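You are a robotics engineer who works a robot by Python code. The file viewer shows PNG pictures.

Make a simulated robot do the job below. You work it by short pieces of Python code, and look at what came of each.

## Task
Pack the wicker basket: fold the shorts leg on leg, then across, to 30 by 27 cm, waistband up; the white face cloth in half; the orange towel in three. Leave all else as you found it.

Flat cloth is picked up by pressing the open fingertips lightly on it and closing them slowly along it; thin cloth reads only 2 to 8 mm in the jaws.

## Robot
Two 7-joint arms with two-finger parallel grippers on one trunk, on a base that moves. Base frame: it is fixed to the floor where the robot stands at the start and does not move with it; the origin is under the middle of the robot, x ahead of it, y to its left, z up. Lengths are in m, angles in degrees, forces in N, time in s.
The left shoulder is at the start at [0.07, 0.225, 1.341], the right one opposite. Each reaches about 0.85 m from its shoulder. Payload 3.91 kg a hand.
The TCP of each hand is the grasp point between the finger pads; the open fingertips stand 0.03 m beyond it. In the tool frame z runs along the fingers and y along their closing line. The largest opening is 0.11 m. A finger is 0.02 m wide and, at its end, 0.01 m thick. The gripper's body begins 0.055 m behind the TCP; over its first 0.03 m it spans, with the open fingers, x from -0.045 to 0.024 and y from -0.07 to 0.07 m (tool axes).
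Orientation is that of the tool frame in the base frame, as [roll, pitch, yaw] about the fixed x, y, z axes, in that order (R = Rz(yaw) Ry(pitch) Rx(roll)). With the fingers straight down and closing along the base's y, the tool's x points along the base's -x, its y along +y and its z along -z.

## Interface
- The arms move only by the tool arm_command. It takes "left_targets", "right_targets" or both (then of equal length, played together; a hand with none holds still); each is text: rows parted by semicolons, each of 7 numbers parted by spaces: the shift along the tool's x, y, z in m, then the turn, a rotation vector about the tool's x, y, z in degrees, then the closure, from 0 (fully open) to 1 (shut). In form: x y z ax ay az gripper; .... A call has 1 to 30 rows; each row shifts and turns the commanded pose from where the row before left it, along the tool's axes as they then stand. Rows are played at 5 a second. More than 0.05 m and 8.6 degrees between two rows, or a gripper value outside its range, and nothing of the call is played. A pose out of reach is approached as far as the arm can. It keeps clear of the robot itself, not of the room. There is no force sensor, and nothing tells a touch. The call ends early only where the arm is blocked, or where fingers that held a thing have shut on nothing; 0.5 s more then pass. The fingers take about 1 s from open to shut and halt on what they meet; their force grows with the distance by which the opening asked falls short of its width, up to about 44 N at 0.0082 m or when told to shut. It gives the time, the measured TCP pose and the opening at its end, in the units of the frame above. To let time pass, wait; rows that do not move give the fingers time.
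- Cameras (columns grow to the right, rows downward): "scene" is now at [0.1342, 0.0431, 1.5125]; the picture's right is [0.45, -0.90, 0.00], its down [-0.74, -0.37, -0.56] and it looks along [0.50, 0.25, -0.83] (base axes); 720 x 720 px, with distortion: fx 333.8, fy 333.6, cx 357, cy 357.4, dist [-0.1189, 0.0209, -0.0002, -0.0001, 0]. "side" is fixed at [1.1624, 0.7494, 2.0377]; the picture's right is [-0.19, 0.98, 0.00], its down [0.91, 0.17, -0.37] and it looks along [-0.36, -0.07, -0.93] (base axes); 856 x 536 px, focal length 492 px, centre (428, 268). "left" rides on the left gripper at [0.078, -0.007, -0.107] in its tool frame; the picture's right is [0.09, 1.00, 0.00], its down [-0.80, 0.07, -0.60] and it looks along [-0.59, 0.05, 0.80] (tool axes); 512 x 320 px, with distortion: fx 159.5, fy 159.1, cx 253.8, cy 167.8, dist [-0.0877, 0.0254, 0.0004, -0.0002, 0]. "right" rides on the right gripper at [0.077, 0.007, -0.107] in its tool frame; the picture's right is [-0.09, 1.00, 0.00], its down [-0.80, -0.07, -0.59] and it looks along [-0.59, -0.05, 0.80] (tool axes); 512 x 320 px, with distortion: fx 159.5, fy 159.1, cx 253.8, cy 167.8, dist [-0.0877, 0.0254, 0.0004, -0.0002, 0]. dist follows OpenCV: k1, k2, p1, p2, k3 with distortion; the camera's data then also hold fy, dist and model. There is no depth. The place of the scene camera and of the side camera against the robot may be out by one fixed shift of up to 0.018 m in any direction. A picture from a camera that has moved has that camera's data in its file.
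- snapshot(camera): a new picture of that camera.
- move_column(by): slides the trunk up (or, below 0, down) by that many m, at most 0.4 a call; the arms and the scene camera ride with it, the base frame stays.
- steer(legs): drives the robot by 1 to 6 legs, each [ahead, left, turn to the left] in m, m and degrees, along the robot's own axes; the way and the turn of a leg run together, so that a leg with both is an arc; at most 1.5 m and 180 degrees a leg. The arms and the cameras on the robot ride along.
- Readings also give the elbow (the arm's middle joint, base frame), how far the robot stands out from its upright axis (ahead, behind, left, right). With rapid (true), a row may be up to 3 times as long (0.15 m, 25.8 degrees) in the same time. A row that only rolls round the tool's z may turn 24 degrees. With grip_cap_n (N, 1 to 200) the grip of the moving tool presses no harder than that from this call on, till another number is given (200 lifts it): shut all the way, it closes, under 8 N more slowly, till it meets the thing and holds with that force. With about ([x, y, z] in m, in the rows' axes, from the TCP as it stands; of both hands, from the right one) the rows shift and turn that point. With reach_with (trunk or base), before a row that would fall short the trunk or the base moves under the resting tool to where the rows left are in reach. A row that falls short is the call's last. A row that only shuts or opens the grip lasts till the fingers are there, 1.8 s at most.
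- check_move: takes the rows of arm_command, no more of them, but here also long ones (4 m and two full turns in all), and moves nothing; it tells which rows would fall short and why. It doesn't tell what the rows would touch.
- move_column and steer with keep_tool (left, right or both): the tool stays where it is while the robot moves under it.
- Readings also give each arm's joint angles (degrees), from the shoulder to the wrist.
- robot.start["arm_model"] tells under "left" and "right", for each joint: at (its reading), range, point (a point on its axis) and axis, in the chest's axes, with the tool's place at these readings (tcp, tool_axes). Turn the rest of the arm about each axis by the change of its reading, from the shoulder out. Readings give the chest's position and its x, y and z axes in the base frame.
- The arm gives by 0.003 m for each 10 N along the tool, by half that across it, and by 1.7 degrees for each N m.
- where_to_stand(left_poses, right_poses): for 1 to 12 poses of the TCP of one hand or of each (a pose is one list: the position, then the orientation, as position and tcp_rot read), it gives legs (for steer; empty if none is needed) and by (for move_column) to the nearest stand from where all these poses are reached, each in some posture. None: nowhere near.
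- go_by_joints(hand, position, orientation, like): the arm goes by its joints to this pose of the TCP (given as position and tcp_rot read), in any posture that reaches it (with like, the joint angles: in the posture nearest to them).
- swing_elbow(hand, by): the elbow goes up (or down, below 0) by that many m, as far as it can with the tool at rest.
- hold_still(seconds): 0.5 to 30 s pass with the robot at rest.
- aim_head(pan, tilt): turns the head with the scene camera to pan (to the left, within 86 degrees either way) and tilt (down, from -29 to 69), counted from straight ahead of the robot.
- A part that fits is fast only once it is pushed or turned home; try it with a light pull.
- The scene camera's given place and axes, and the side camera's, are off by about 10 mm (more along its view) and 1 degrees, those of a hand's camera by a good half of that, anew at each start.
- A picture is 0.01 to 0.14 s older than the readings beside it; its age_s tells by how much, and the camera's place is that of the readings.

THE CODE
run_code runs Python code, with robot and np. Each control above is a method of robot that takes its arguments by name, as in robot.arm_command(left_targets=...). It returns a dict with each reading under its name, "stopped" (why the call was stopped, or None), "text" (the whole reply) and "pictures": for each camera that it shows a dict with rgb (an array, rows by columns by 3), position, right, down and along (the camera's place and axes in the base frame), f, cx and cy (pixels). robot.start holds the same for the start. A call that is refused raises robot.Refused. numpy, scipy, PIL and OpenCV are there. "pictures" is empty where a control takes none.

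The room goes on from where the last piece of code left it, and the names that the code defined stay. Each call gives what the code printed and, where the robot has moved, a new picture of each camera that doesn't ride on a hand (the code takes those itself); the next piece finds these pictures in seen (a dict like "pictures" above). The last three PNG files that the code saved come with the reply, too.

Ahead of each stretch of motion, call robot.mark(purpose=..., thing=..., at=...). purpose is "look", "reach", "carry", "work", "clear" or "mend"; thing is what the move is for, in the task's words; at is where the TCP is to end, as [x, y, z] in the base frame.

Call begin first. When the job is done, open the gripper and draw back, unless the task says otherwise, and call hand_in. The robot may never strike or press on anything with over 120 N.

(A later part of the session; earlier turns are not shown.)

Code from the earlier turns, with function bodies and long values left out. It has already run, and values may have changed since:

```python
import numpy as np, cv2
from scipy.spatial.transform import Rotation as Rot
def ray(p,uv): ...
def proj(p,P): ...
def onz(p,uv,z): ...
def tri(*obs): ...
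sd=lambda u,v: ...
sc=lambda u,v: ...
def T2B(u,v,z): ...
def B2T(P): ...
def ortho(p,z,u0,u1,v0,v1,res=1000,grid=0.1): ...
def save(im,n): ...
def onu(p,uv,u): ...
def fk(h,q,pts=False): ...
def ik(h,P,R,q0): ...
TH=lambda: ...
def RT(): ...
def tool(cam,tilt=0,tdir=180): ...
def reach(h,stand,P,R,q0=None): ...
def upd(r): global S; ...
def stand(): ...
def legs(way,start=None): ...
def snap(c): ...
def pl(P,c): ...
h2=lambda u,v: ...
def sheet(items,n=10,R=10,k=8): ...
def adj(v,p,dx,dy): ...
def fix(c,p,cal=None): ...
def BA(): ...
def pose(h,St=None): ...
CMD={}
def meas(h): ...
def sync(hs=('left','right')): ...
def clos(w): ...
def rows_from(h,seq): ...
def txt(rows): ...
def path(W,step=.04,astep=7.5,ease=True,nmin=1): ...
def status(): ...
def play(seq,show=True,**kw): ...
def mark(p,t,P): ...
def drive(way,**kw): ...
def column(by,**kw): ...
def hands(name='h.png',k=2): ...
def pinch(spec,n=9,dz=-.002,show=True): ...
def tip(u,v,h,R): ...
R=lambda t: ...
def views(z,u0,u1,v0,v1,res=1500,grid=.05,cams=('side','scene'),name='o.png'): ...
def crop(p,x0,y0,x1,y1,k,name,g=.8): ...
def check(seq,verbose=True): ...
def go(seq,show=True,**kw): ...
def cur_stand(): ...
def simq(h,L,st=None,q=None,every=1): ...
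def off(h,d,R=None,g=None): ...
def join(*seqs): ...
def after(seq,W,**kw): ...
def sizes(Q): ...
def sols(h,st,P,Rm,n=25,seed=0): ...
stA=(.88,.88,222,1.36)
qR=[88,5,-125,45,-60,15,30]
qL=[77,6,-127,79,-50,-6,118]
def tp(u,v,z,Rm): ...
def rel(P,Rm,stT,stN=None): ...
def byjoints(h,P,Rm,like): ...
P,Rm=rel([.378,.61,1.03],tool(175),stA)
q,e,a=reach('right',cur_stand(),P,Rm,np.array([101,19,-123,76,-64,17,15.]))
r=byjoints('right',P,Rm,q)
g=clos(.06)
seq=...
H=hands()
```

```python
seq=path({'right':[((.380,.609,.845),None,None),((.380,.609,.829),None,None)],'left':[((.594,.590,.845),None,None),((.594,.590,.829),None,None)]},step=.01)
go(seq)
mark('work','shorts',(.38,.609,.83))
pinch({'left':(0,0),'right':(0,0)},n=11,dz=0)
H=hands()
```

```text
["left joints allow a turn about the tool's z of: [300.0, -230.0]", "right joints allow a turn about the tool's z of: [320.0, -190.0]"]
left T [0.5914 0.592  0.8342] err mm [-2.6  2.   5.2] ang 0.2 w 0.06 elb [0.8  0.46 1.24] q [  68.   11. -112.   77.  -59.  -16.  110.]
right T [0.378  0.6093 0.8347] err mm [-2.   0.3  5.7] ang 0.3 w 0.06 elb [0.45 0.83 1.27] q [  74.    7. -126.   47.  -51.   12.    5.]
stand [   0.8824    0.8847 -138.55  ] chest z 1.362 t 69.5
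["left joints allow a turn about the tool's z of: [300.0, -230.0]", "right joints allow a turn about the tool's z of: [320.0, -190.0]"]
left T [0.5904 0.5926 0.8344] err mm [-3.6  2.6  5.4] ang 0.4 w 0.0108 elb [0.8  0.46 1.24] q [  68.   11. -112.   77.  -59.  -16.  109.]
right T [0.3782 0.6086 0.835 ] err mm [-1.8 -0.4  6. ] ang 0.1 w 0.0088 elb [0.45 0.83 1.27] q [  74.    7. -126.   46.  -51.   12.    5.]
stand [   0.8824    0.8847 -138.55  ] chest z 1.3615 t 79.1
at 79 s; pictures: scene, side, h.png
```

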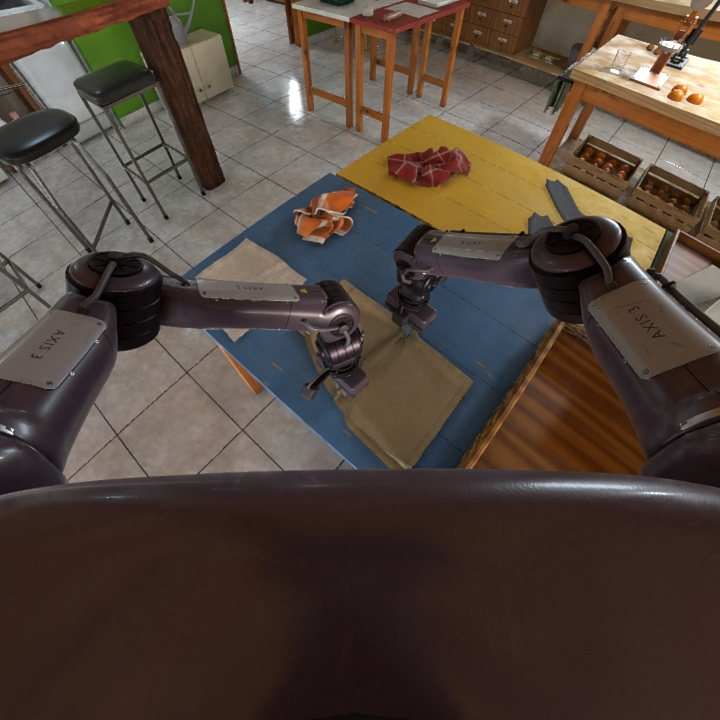

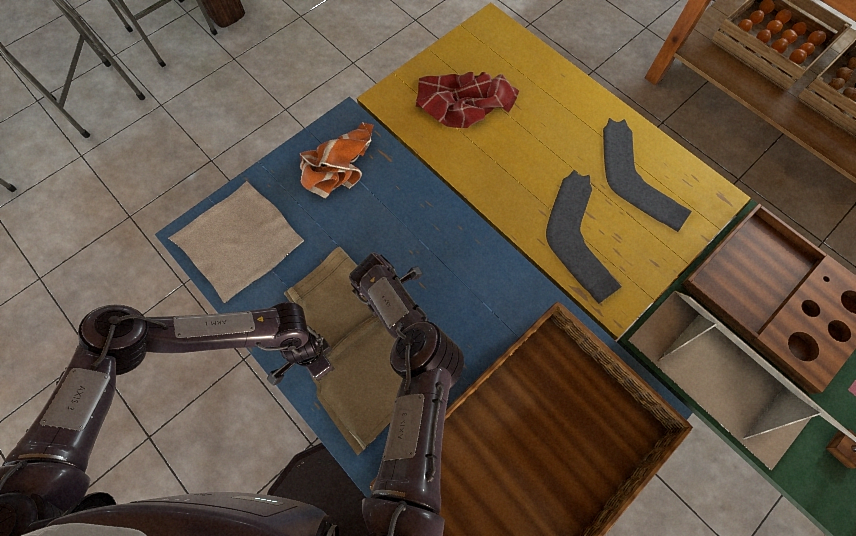

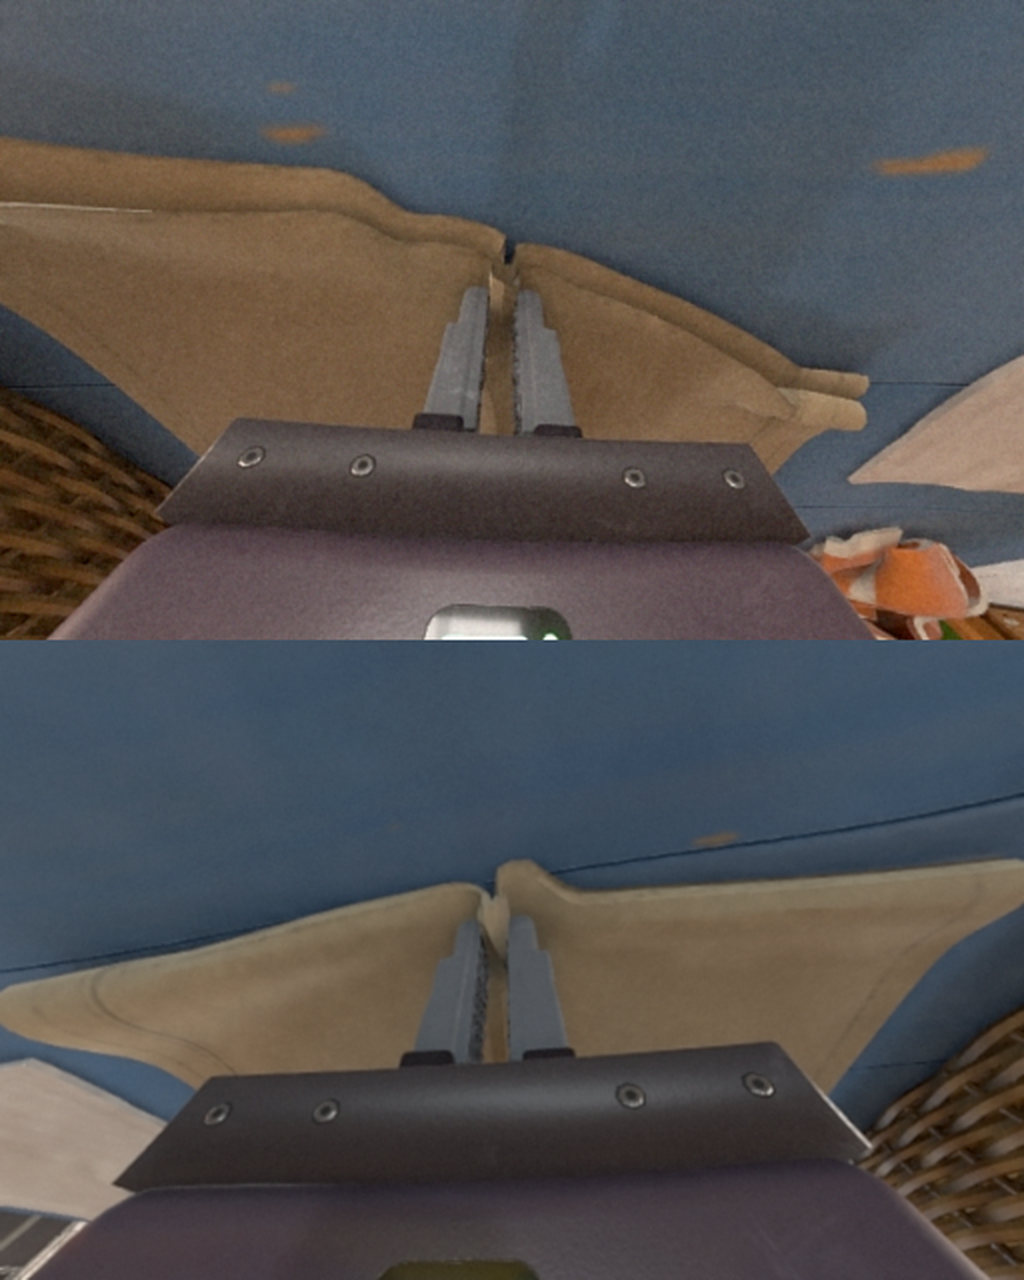

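```python
seq=path({'right':[((.379,.609,.87),None,None),((.379,.609,1.0),None,None),((.379,.609,1.15),None,None)],'left':[((.594,.590,.87),None,None),((.594,.590,1.0),None,None),((.594,.590,1.15),None,None)]},step=.02)
mark('work','shorts',(.379,.609,1.15))
go(seq)
H=hands()
```

```text
["left joints allow a turn about the tool's z of: [330.0, -40.0]", "right joints allow a turn about the tool's z of: [160.0, -200.0]"]
left T [0.5925 0.5923 1.1512] err mm [-1.5  2.3  1.2] ang 0.2 w 0.0092 elb [0.83 0.44 1.5 ] q [ 119.   17. -110.  110.  -70.   22.  135.]
right T [0.3775 0.6108 1.1503] err mm [-1.5  1.8  0.3] ang 0.2 w 0.008 elb [0.42 0.9  1.47] q [ 115.   21. -120.   81.  -73.   26.   14.]
stand [   0.8824    0.8847 -138.55  ] chest z 1.3616 t 83.8
at 84 s; pictures: scene, side, h.png
```

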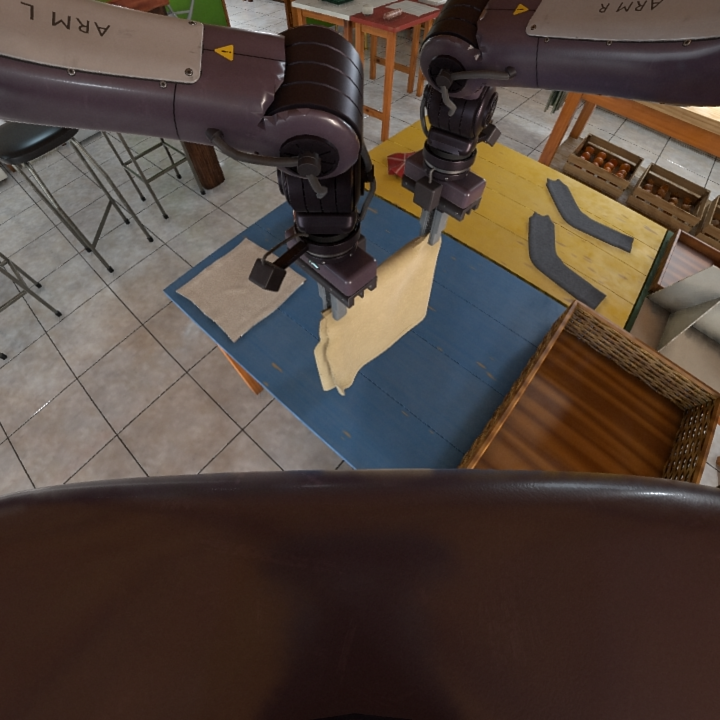

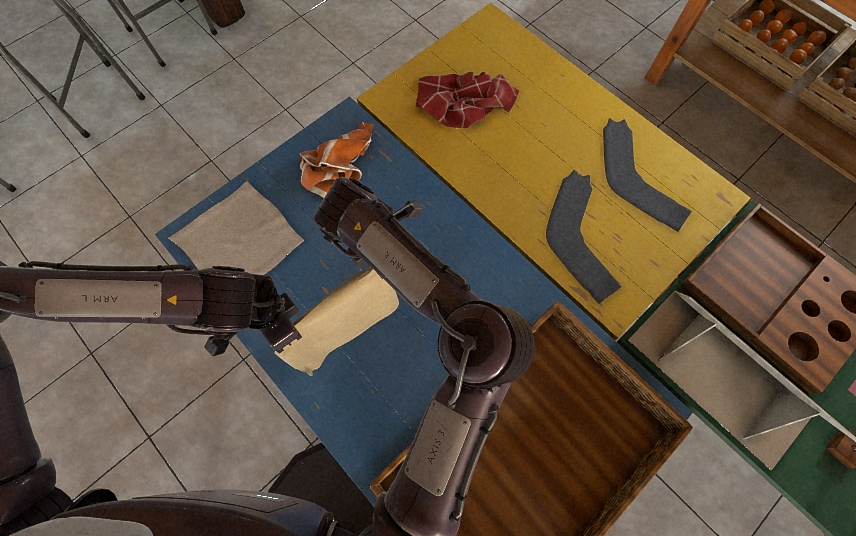

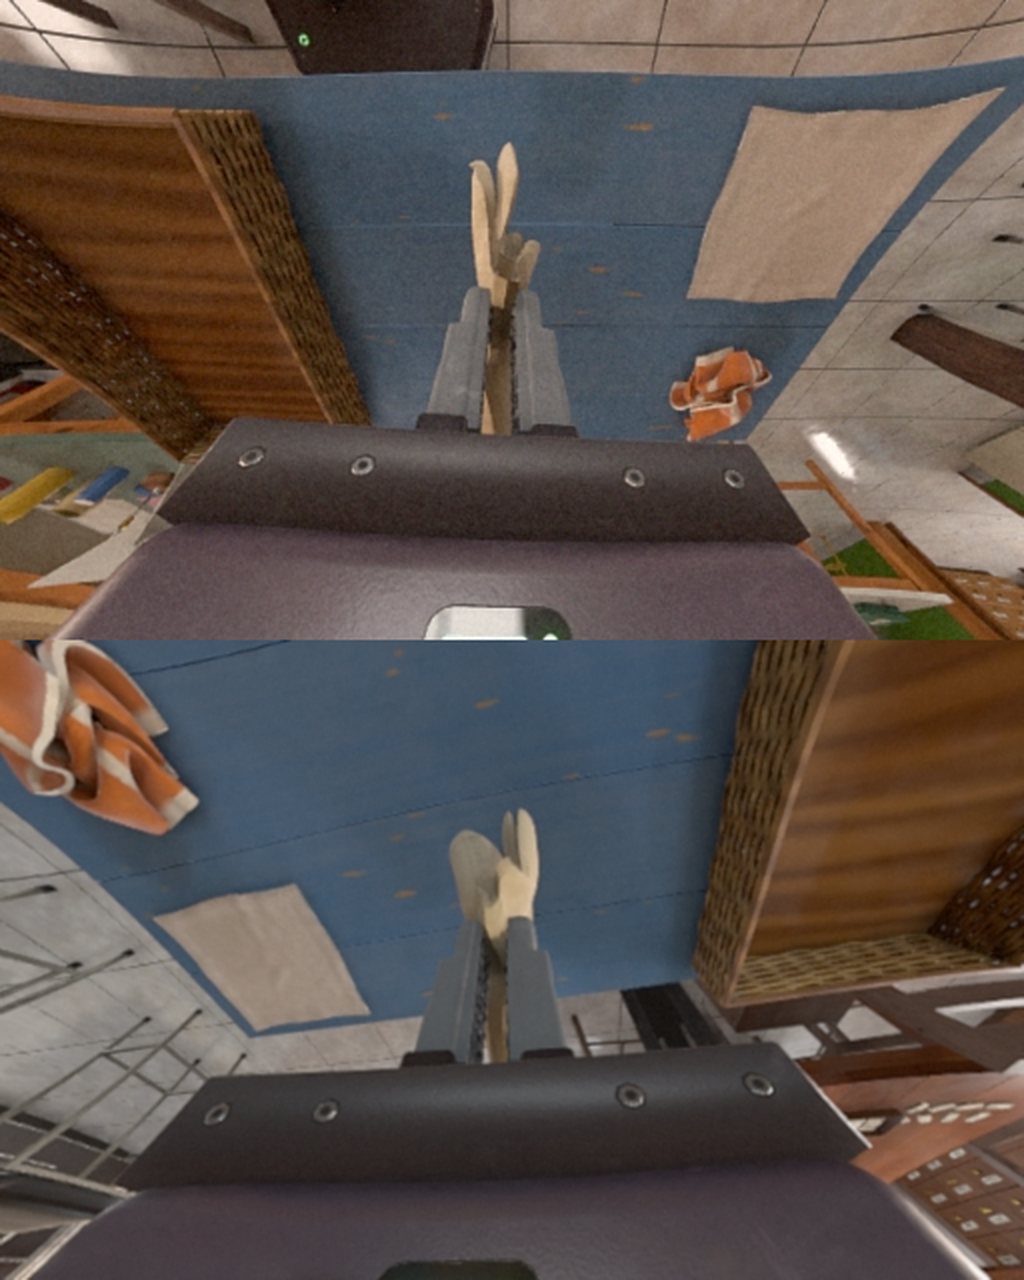

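```python
mark('carry','shorts',(.40,1.154,1.23))
column(.08);drive([(.93,.93,170)]);status()
H=hands()
```

```text
drive [  0.9343   0.929  169.55  ] []
left T [0.5245 0.9773 1.2307] err mm [0. 0. 0.] ang 0.0 w 0.0092 elb [0.55 0.7  1.58] q [ 119.   17. -110.  110.  -70.   22.  135.]
right T [0.4048 1.1575 1.2303] err mm [0. 0. 0.] ang 0.0 w 0.008 elb [0.66 1.3  1.55] q [ 115.   21. -120.   81.  -73.   26.   14.]
stand [  0.9343   0.929  169.55  ] chest z 1.4414 t 88.7
at 89 s; pictures: scene, side, h.png
```

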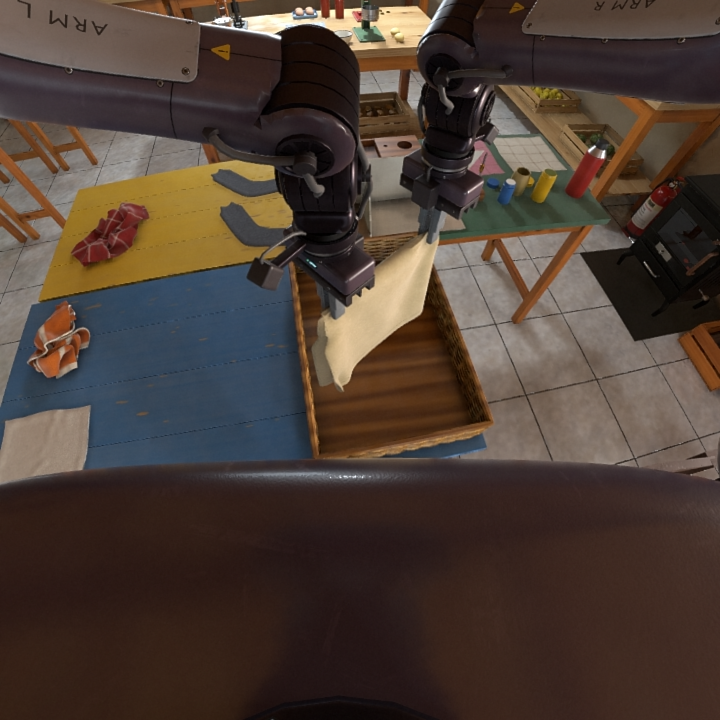

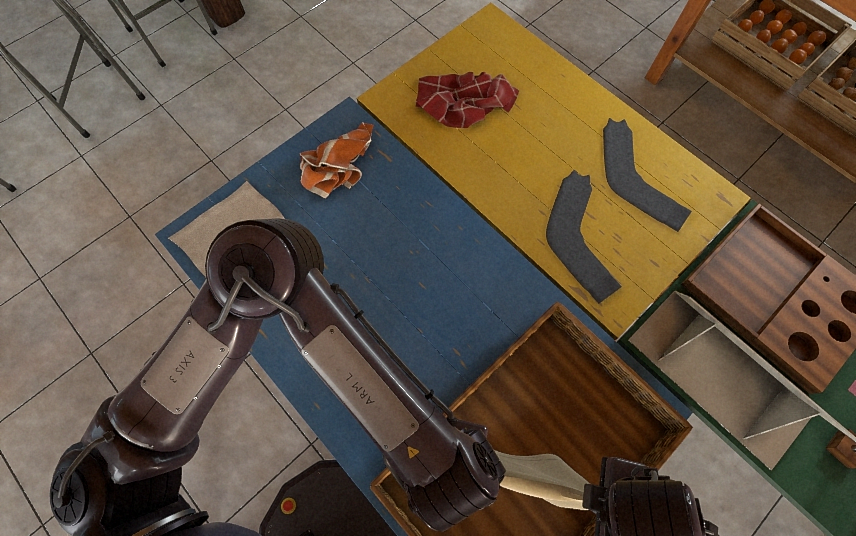

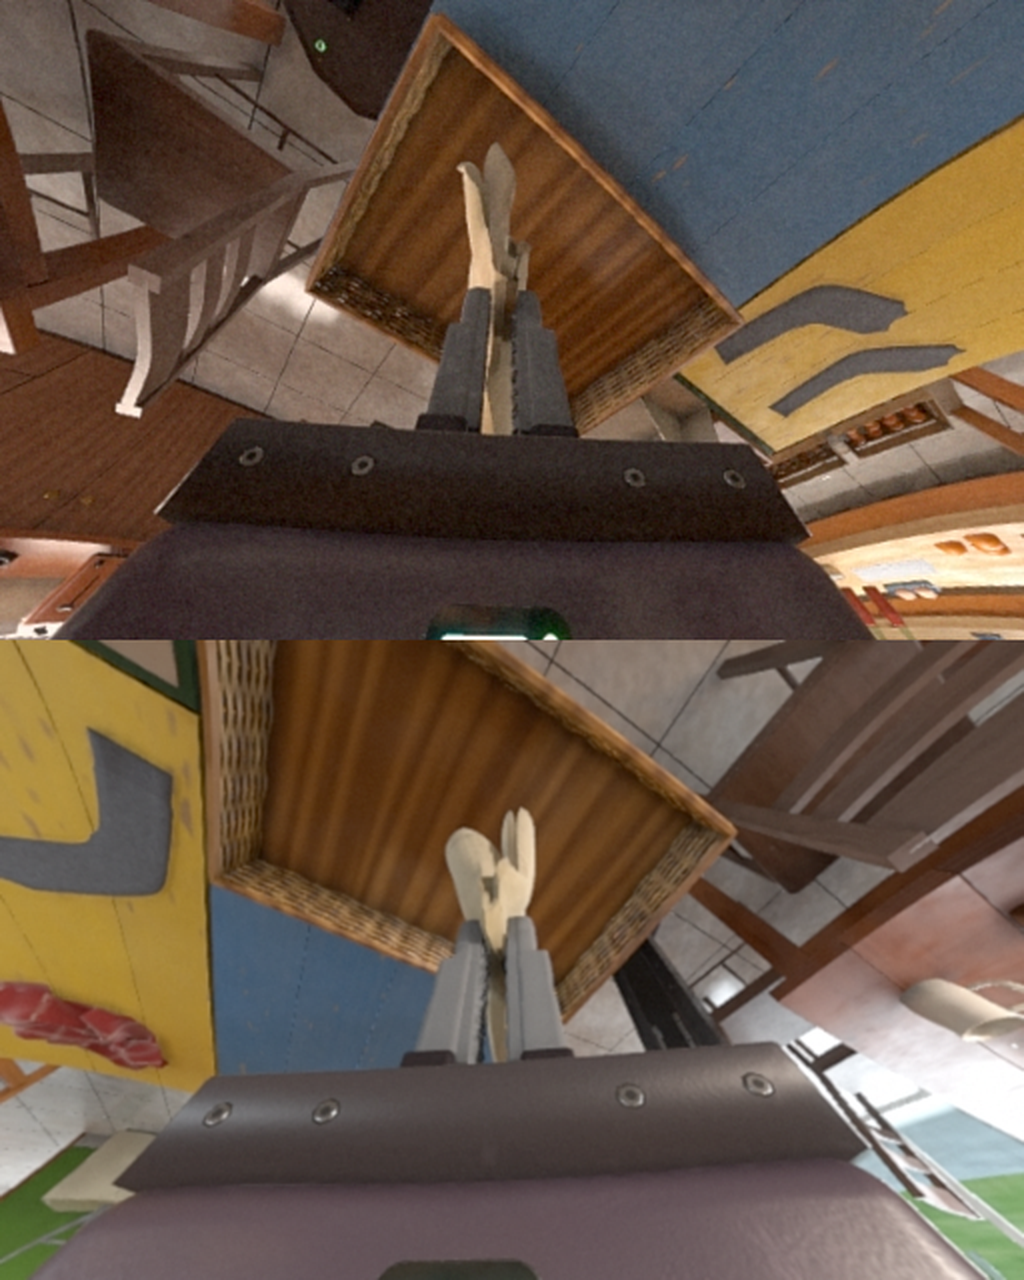

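```python
ZB=.808
def pair(L,half,camR,camL):
    """L: (u,v,ztip,azimuth left->right,tilt,tdir)"""
    W={'left':[],'right':[]}
    for u,v,z,az,t,td in L:
        d=np.array([np.cos(np.radians(az)),np.sin(np.radians(az))])*half
        W['right'].append(tp(u+d[0],v+d[1],z,tool(az+camR,t,td)));W['left'].append(tp(u-d[0],v-d[1],z,tool(az+camL,t,td)))
    return W
s1=path(pair([(.41,1.10,1.185,106,0,180),(.35,1.118,1.13,92,3,180),(.335,1.118,ZB+.27,90,5,180)],.108,0,180),step=.022,astep=4.5,ease=True)
s2=after(s1,pair([(.375,1.118,ZB+.218,90,8,180),(.49,1.118,ZB+.125,90,12,180),(.575,1.118,ZB+.068,90,12,180),(.615,1.118,ZB+.042,90,10,180)],.108,0,180),step=.025)
print(len(s1['left']),len(s2['left']))
check(s2)
```

```text
13 29
29 rows: every row is in reach
at 92 s; pictures: scene, side
```

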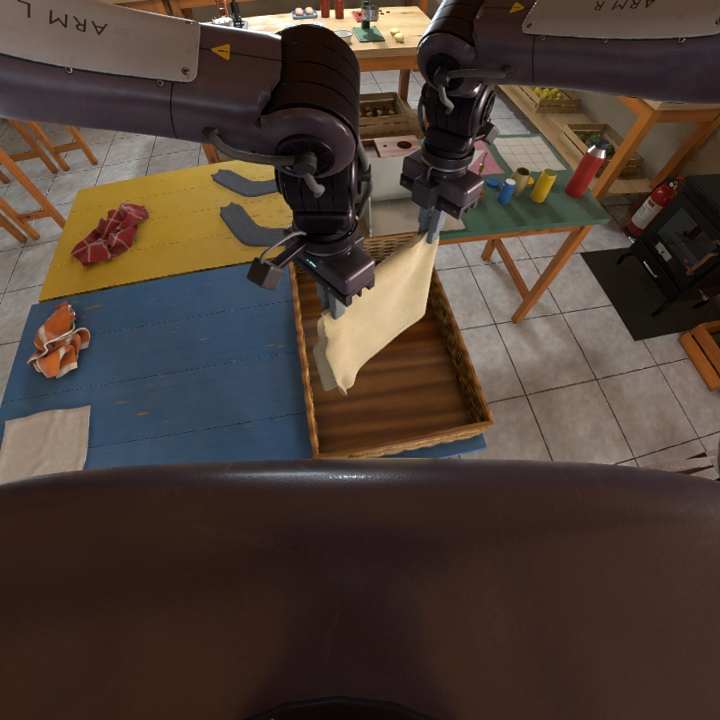

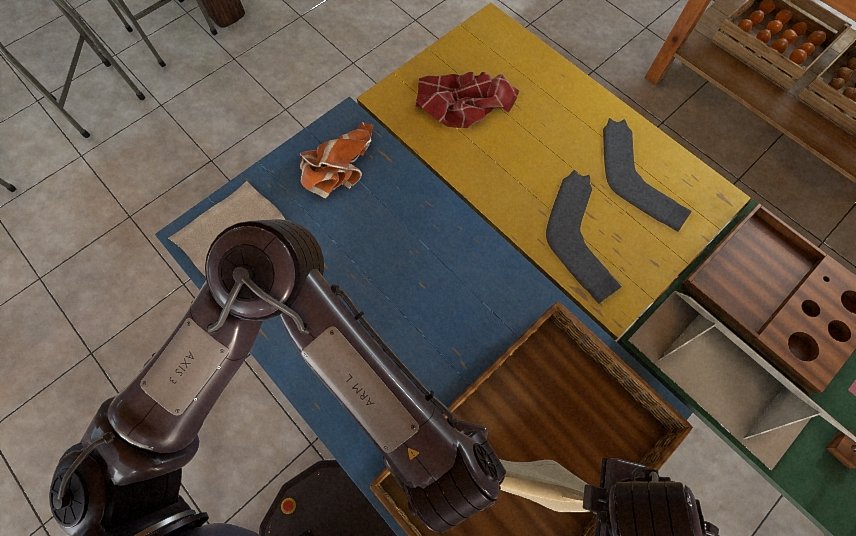

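```python
mark('carry','shorts',s2['right'][-1][0])
go(s2)
H=hands();PP=views(.82,.25,.75,.85,1.35)
```

```text
["left joints allow a turn about the tool's z of: [280.0, -260.0]", "right joints allow a turn about the tool's z of: [160.0, -210.0]"]
left T [0.6185 1.0098 0.8791] err mm [-1.7 -0.2 -0.4] ang 0.2 w 0.0092 elb [0.56 0.8  1.31] q [  67.   -3. -128.   83.  -53.  -29.   98.]
right T [0.6197 1.225  0.8799] err mm [-0.5 -1.   0.4] ang 0.2 w 0.008 elb [0.76 1.41 1.35] q [  66.   50. -124.  100.  -30.  -29.   30.]
stand [  0.9343   0.929  169.55  ] chest z 1.4414 t 99.4
at 99 s; pictures: scene, side, h.png, o.png
```

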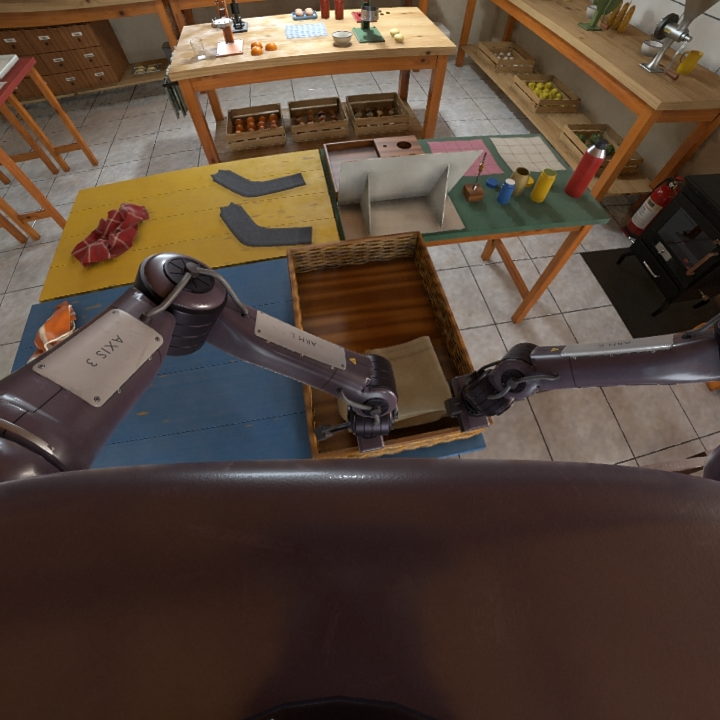

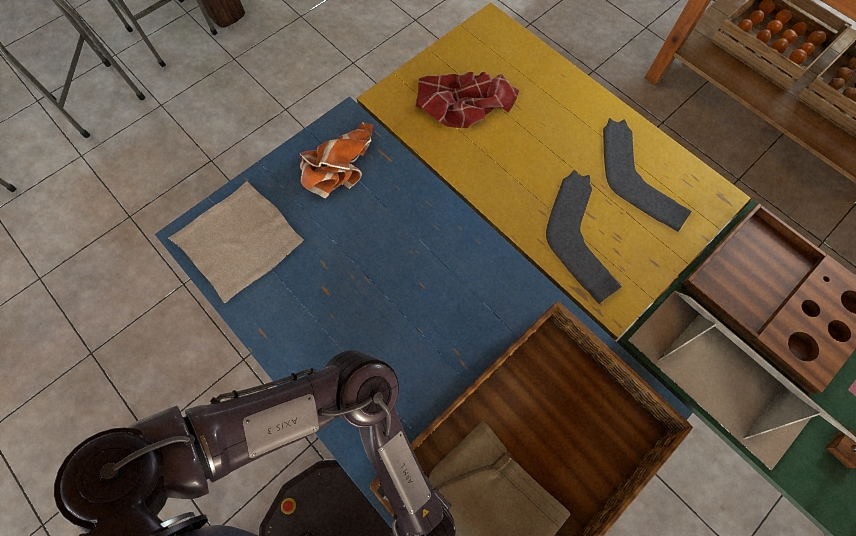

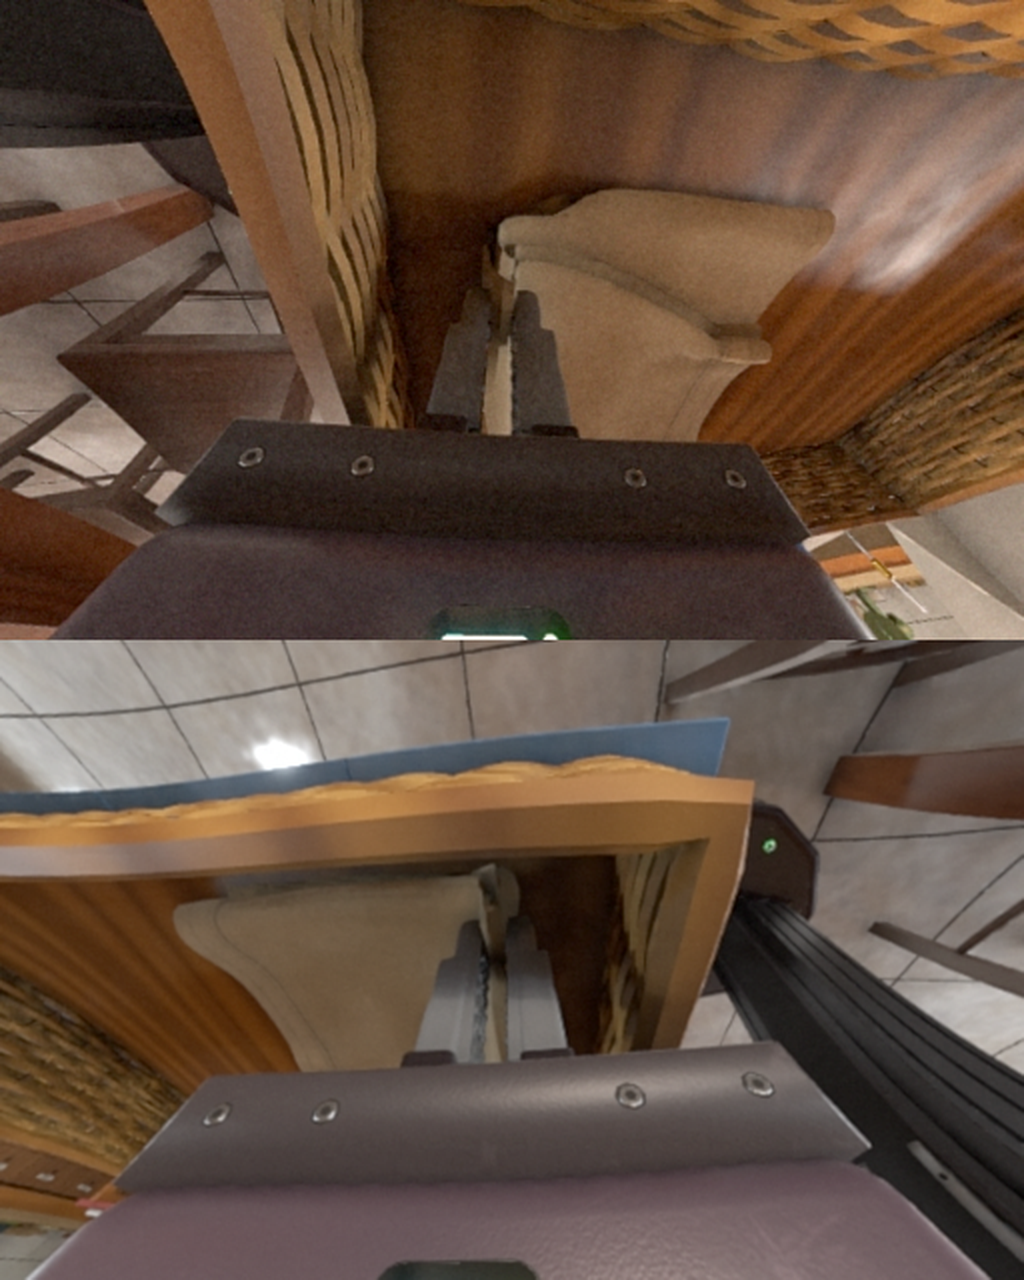

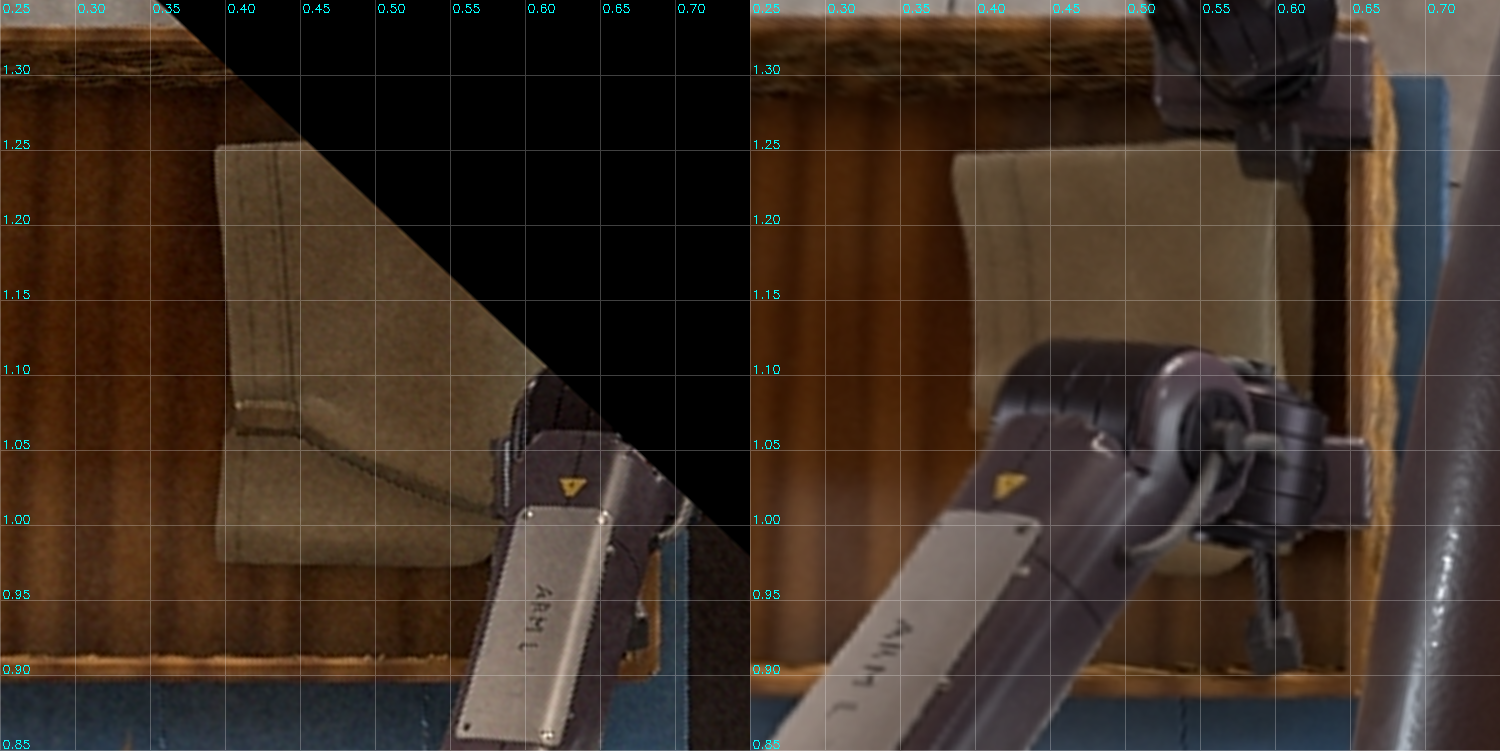

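```python
a=crop(PP['side'],410,400,600,536,6,None,.55);save(a,'a.png')
b=crop(H['right'],60,90,300,230,5,None,.55);c=crop(H['left'],210,70,450,230,5,None,.7);save(np.vstack([b,c]),'b.png')
```

```text
at 99 s; pictures: a.png, b.png
```

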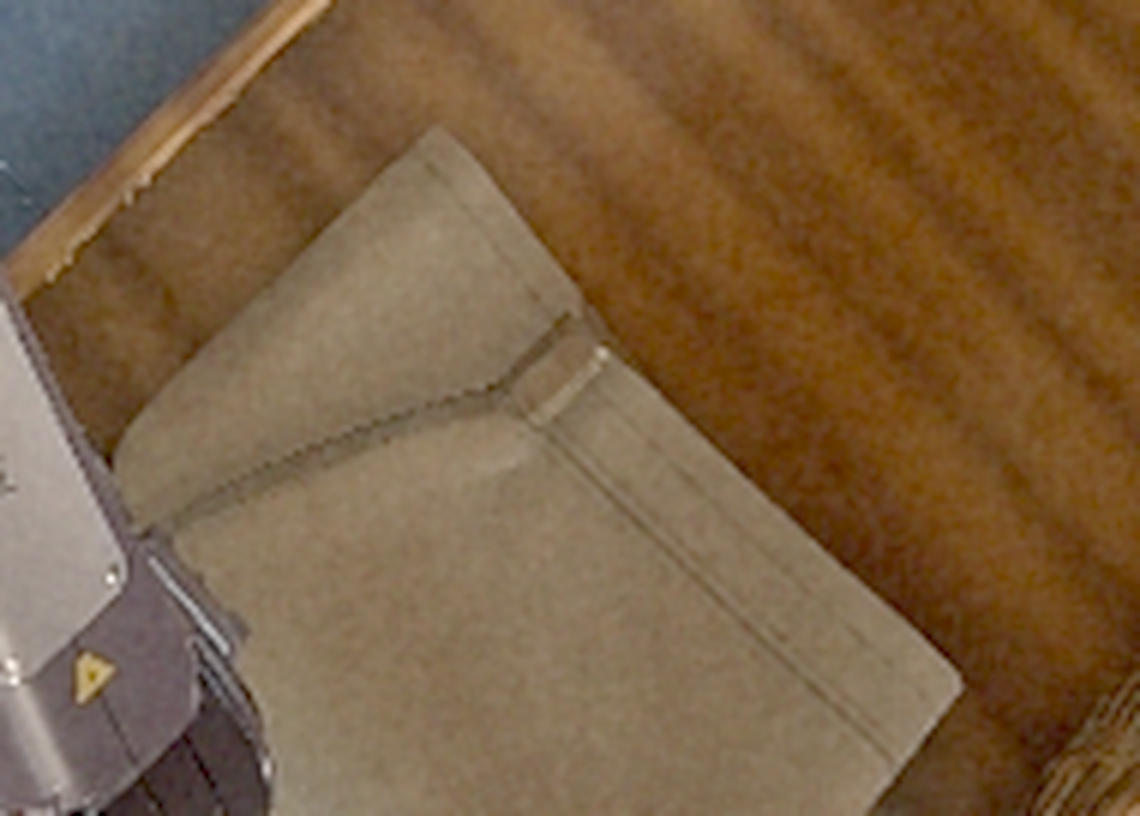

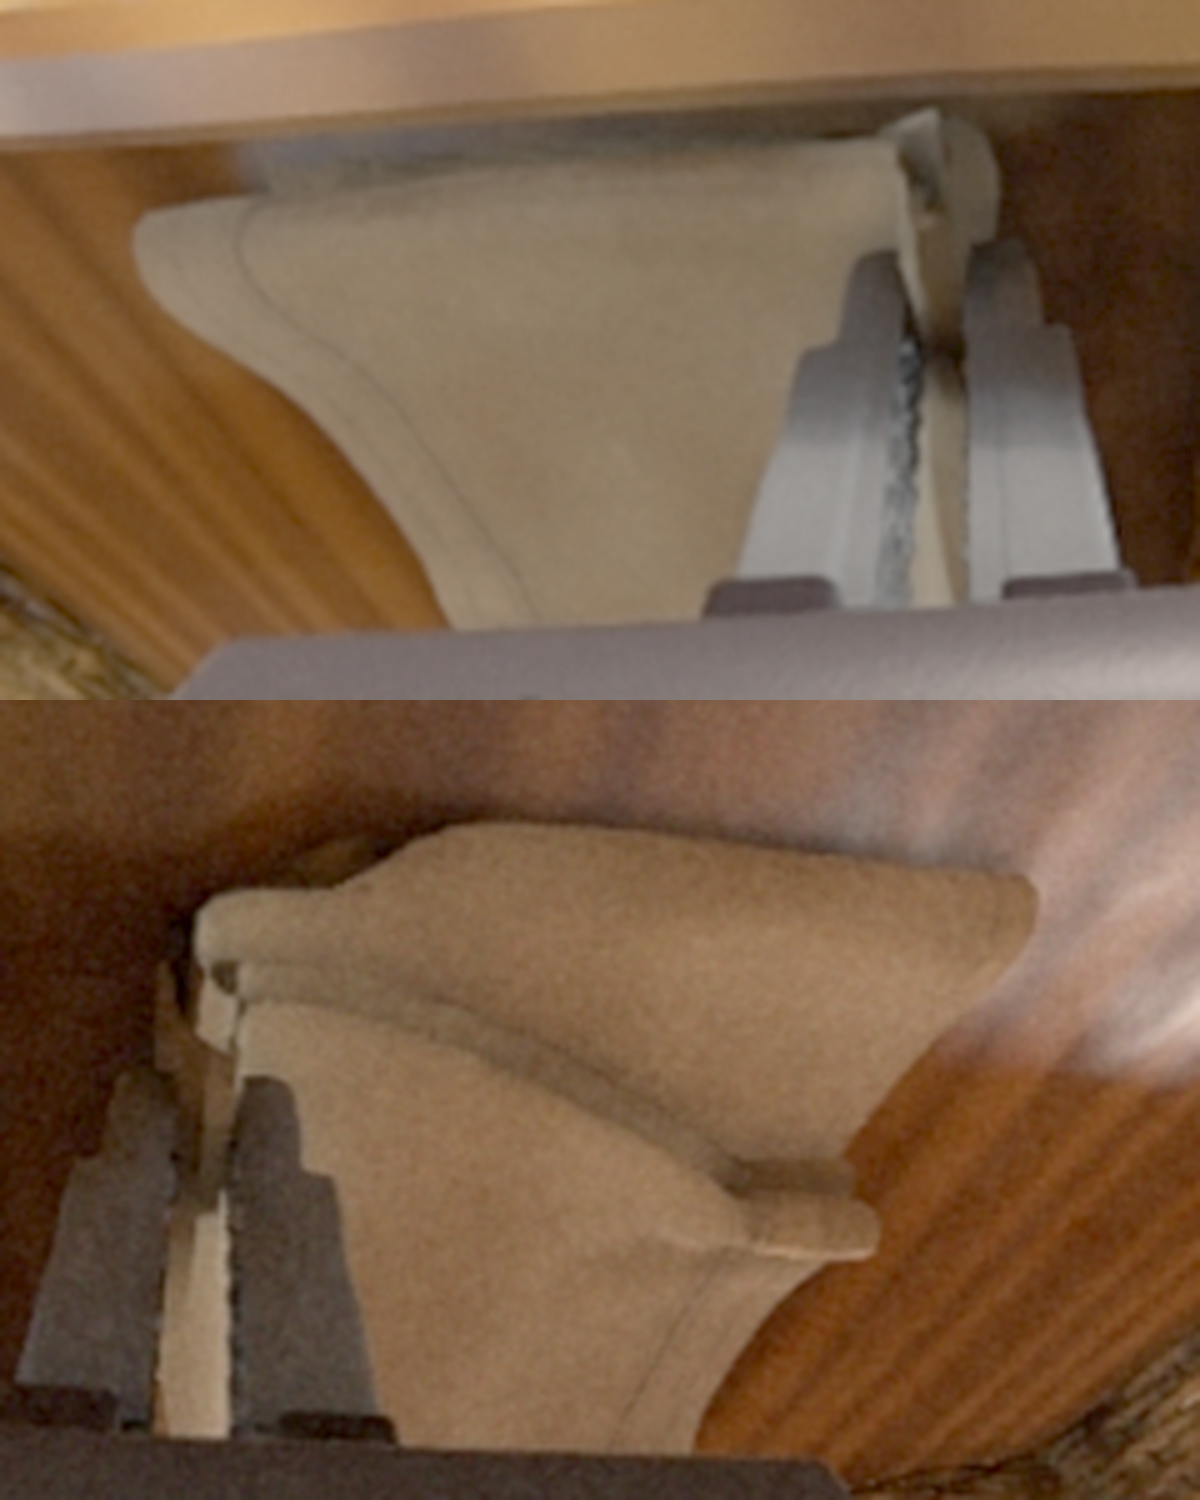

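```python
pr=fix('right',H['right']);pl_=fix('left',H['left']);psd=fix('side',PP['side']);psc=fix('scene',PP['scene'])
print('hem inner',B2T(onz(pr,(113,124),.812)),B2T(onz(pr,(160,119),.812)))
X_,e=tri((pr,(60+135/5,90+222/5)),(psd,(410+962/6,400+688/6)));print('waist seam',B2T(X_),e)
X_,e=tri((pl_,(210+1030/5,70+182/5)),(psd,(410+440/6,400+127/6)));print('hem outer',B2T(X_),e)
X_,e=tri((pl_,(210+872/5,70+550/5)),(psd,(410+604/6,400+350/6)));print('waist outer',B2T(X_),e)
im=np.hstack([ortho(pr,.812,.3,.72,.92,1.34,2000,.05),ortho(psc,.812,.3,.72,.92,1.34,2000,.05)])
save(np.clip(255*(im/255.)**.55,0,255).astype(np.uint8),'o.png')
```

```text
hem inner [0.4102 1.2352 0.812 ] [0.492  1.2381 0.812 ]
waist seam [0.4015 1.2413 0.8466] [0.006986699509362865, 0.006986699509362701]
hem outer [0.3931 0.9702 0.8169] [0.009118886352099256, 0.009118886352099074]
waist outer [0.4066 1.0715 0.8459] [0.007949316415579588, 0.007949316415579841]
at 99 s; pictures: o.png
```

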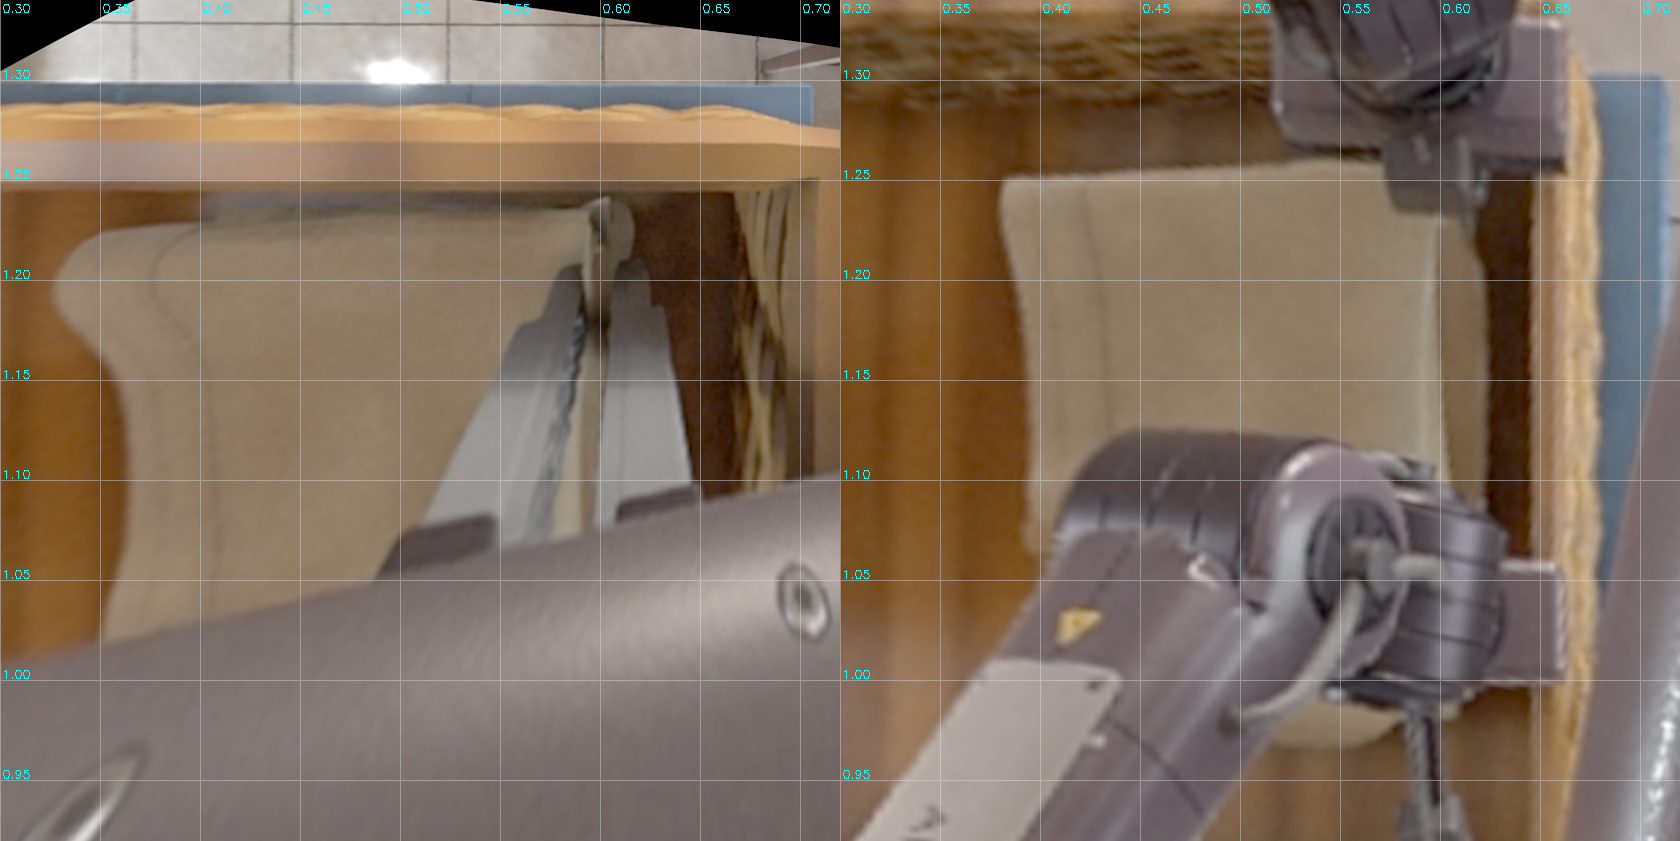

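```python
def opening(hs,w=.04,d=(0,0,.004),n=3):
    return {h:[(CMD[h][0]+np.array(d)*(i+1)/n,CMD[h][1],clos(.01+(w-.01)*(i+1)/n)) for i in range(n)] for h in hs}
s1=opening(('left','right'),.04,(.006,0,.004))
seq=after(s1,{'right':[off('right',(.008,0,.04)),((.56,1.12,1.02),tool(80),clos(.05))],'left':[off('left',(.008,0,.04)),((.52,.915,1.02),tool(-100),clos(.05))]},step=.035)
mark('clear','shorts',seq['right'][-1][0])
go(seq)
H=hands();PP=views(.825,.25,.75,.85,1.35)
```

```text
["left joints allow a turn about the tool's z of: [260.0, -100.0]", "right joints allow a turn about the tool's z of: [110.0, -250.0]"]
left T [0.5178 0.9141 1.019 ] err mm [-2.2 -0.9 -1. ] ang 0.4 w 0.0488 elb [0.53 0.66 1.42] q [  88.   24. -119.  102.  -61.   -8.   77.]
right T [0.5587 1.1186 1.0205] err mm [-1.3 -1.4  0.5] ang 0.3 w 0.0488 elb [0.68 1.36 1.39] q [  80.   34. -108.  105.  -69.  -14.   69.]
stand [  0.9343   0.929  169.55  ] chest z 1.4416 t 102.8
at 103 s; pictures: scene, side, h.png, o.png
```

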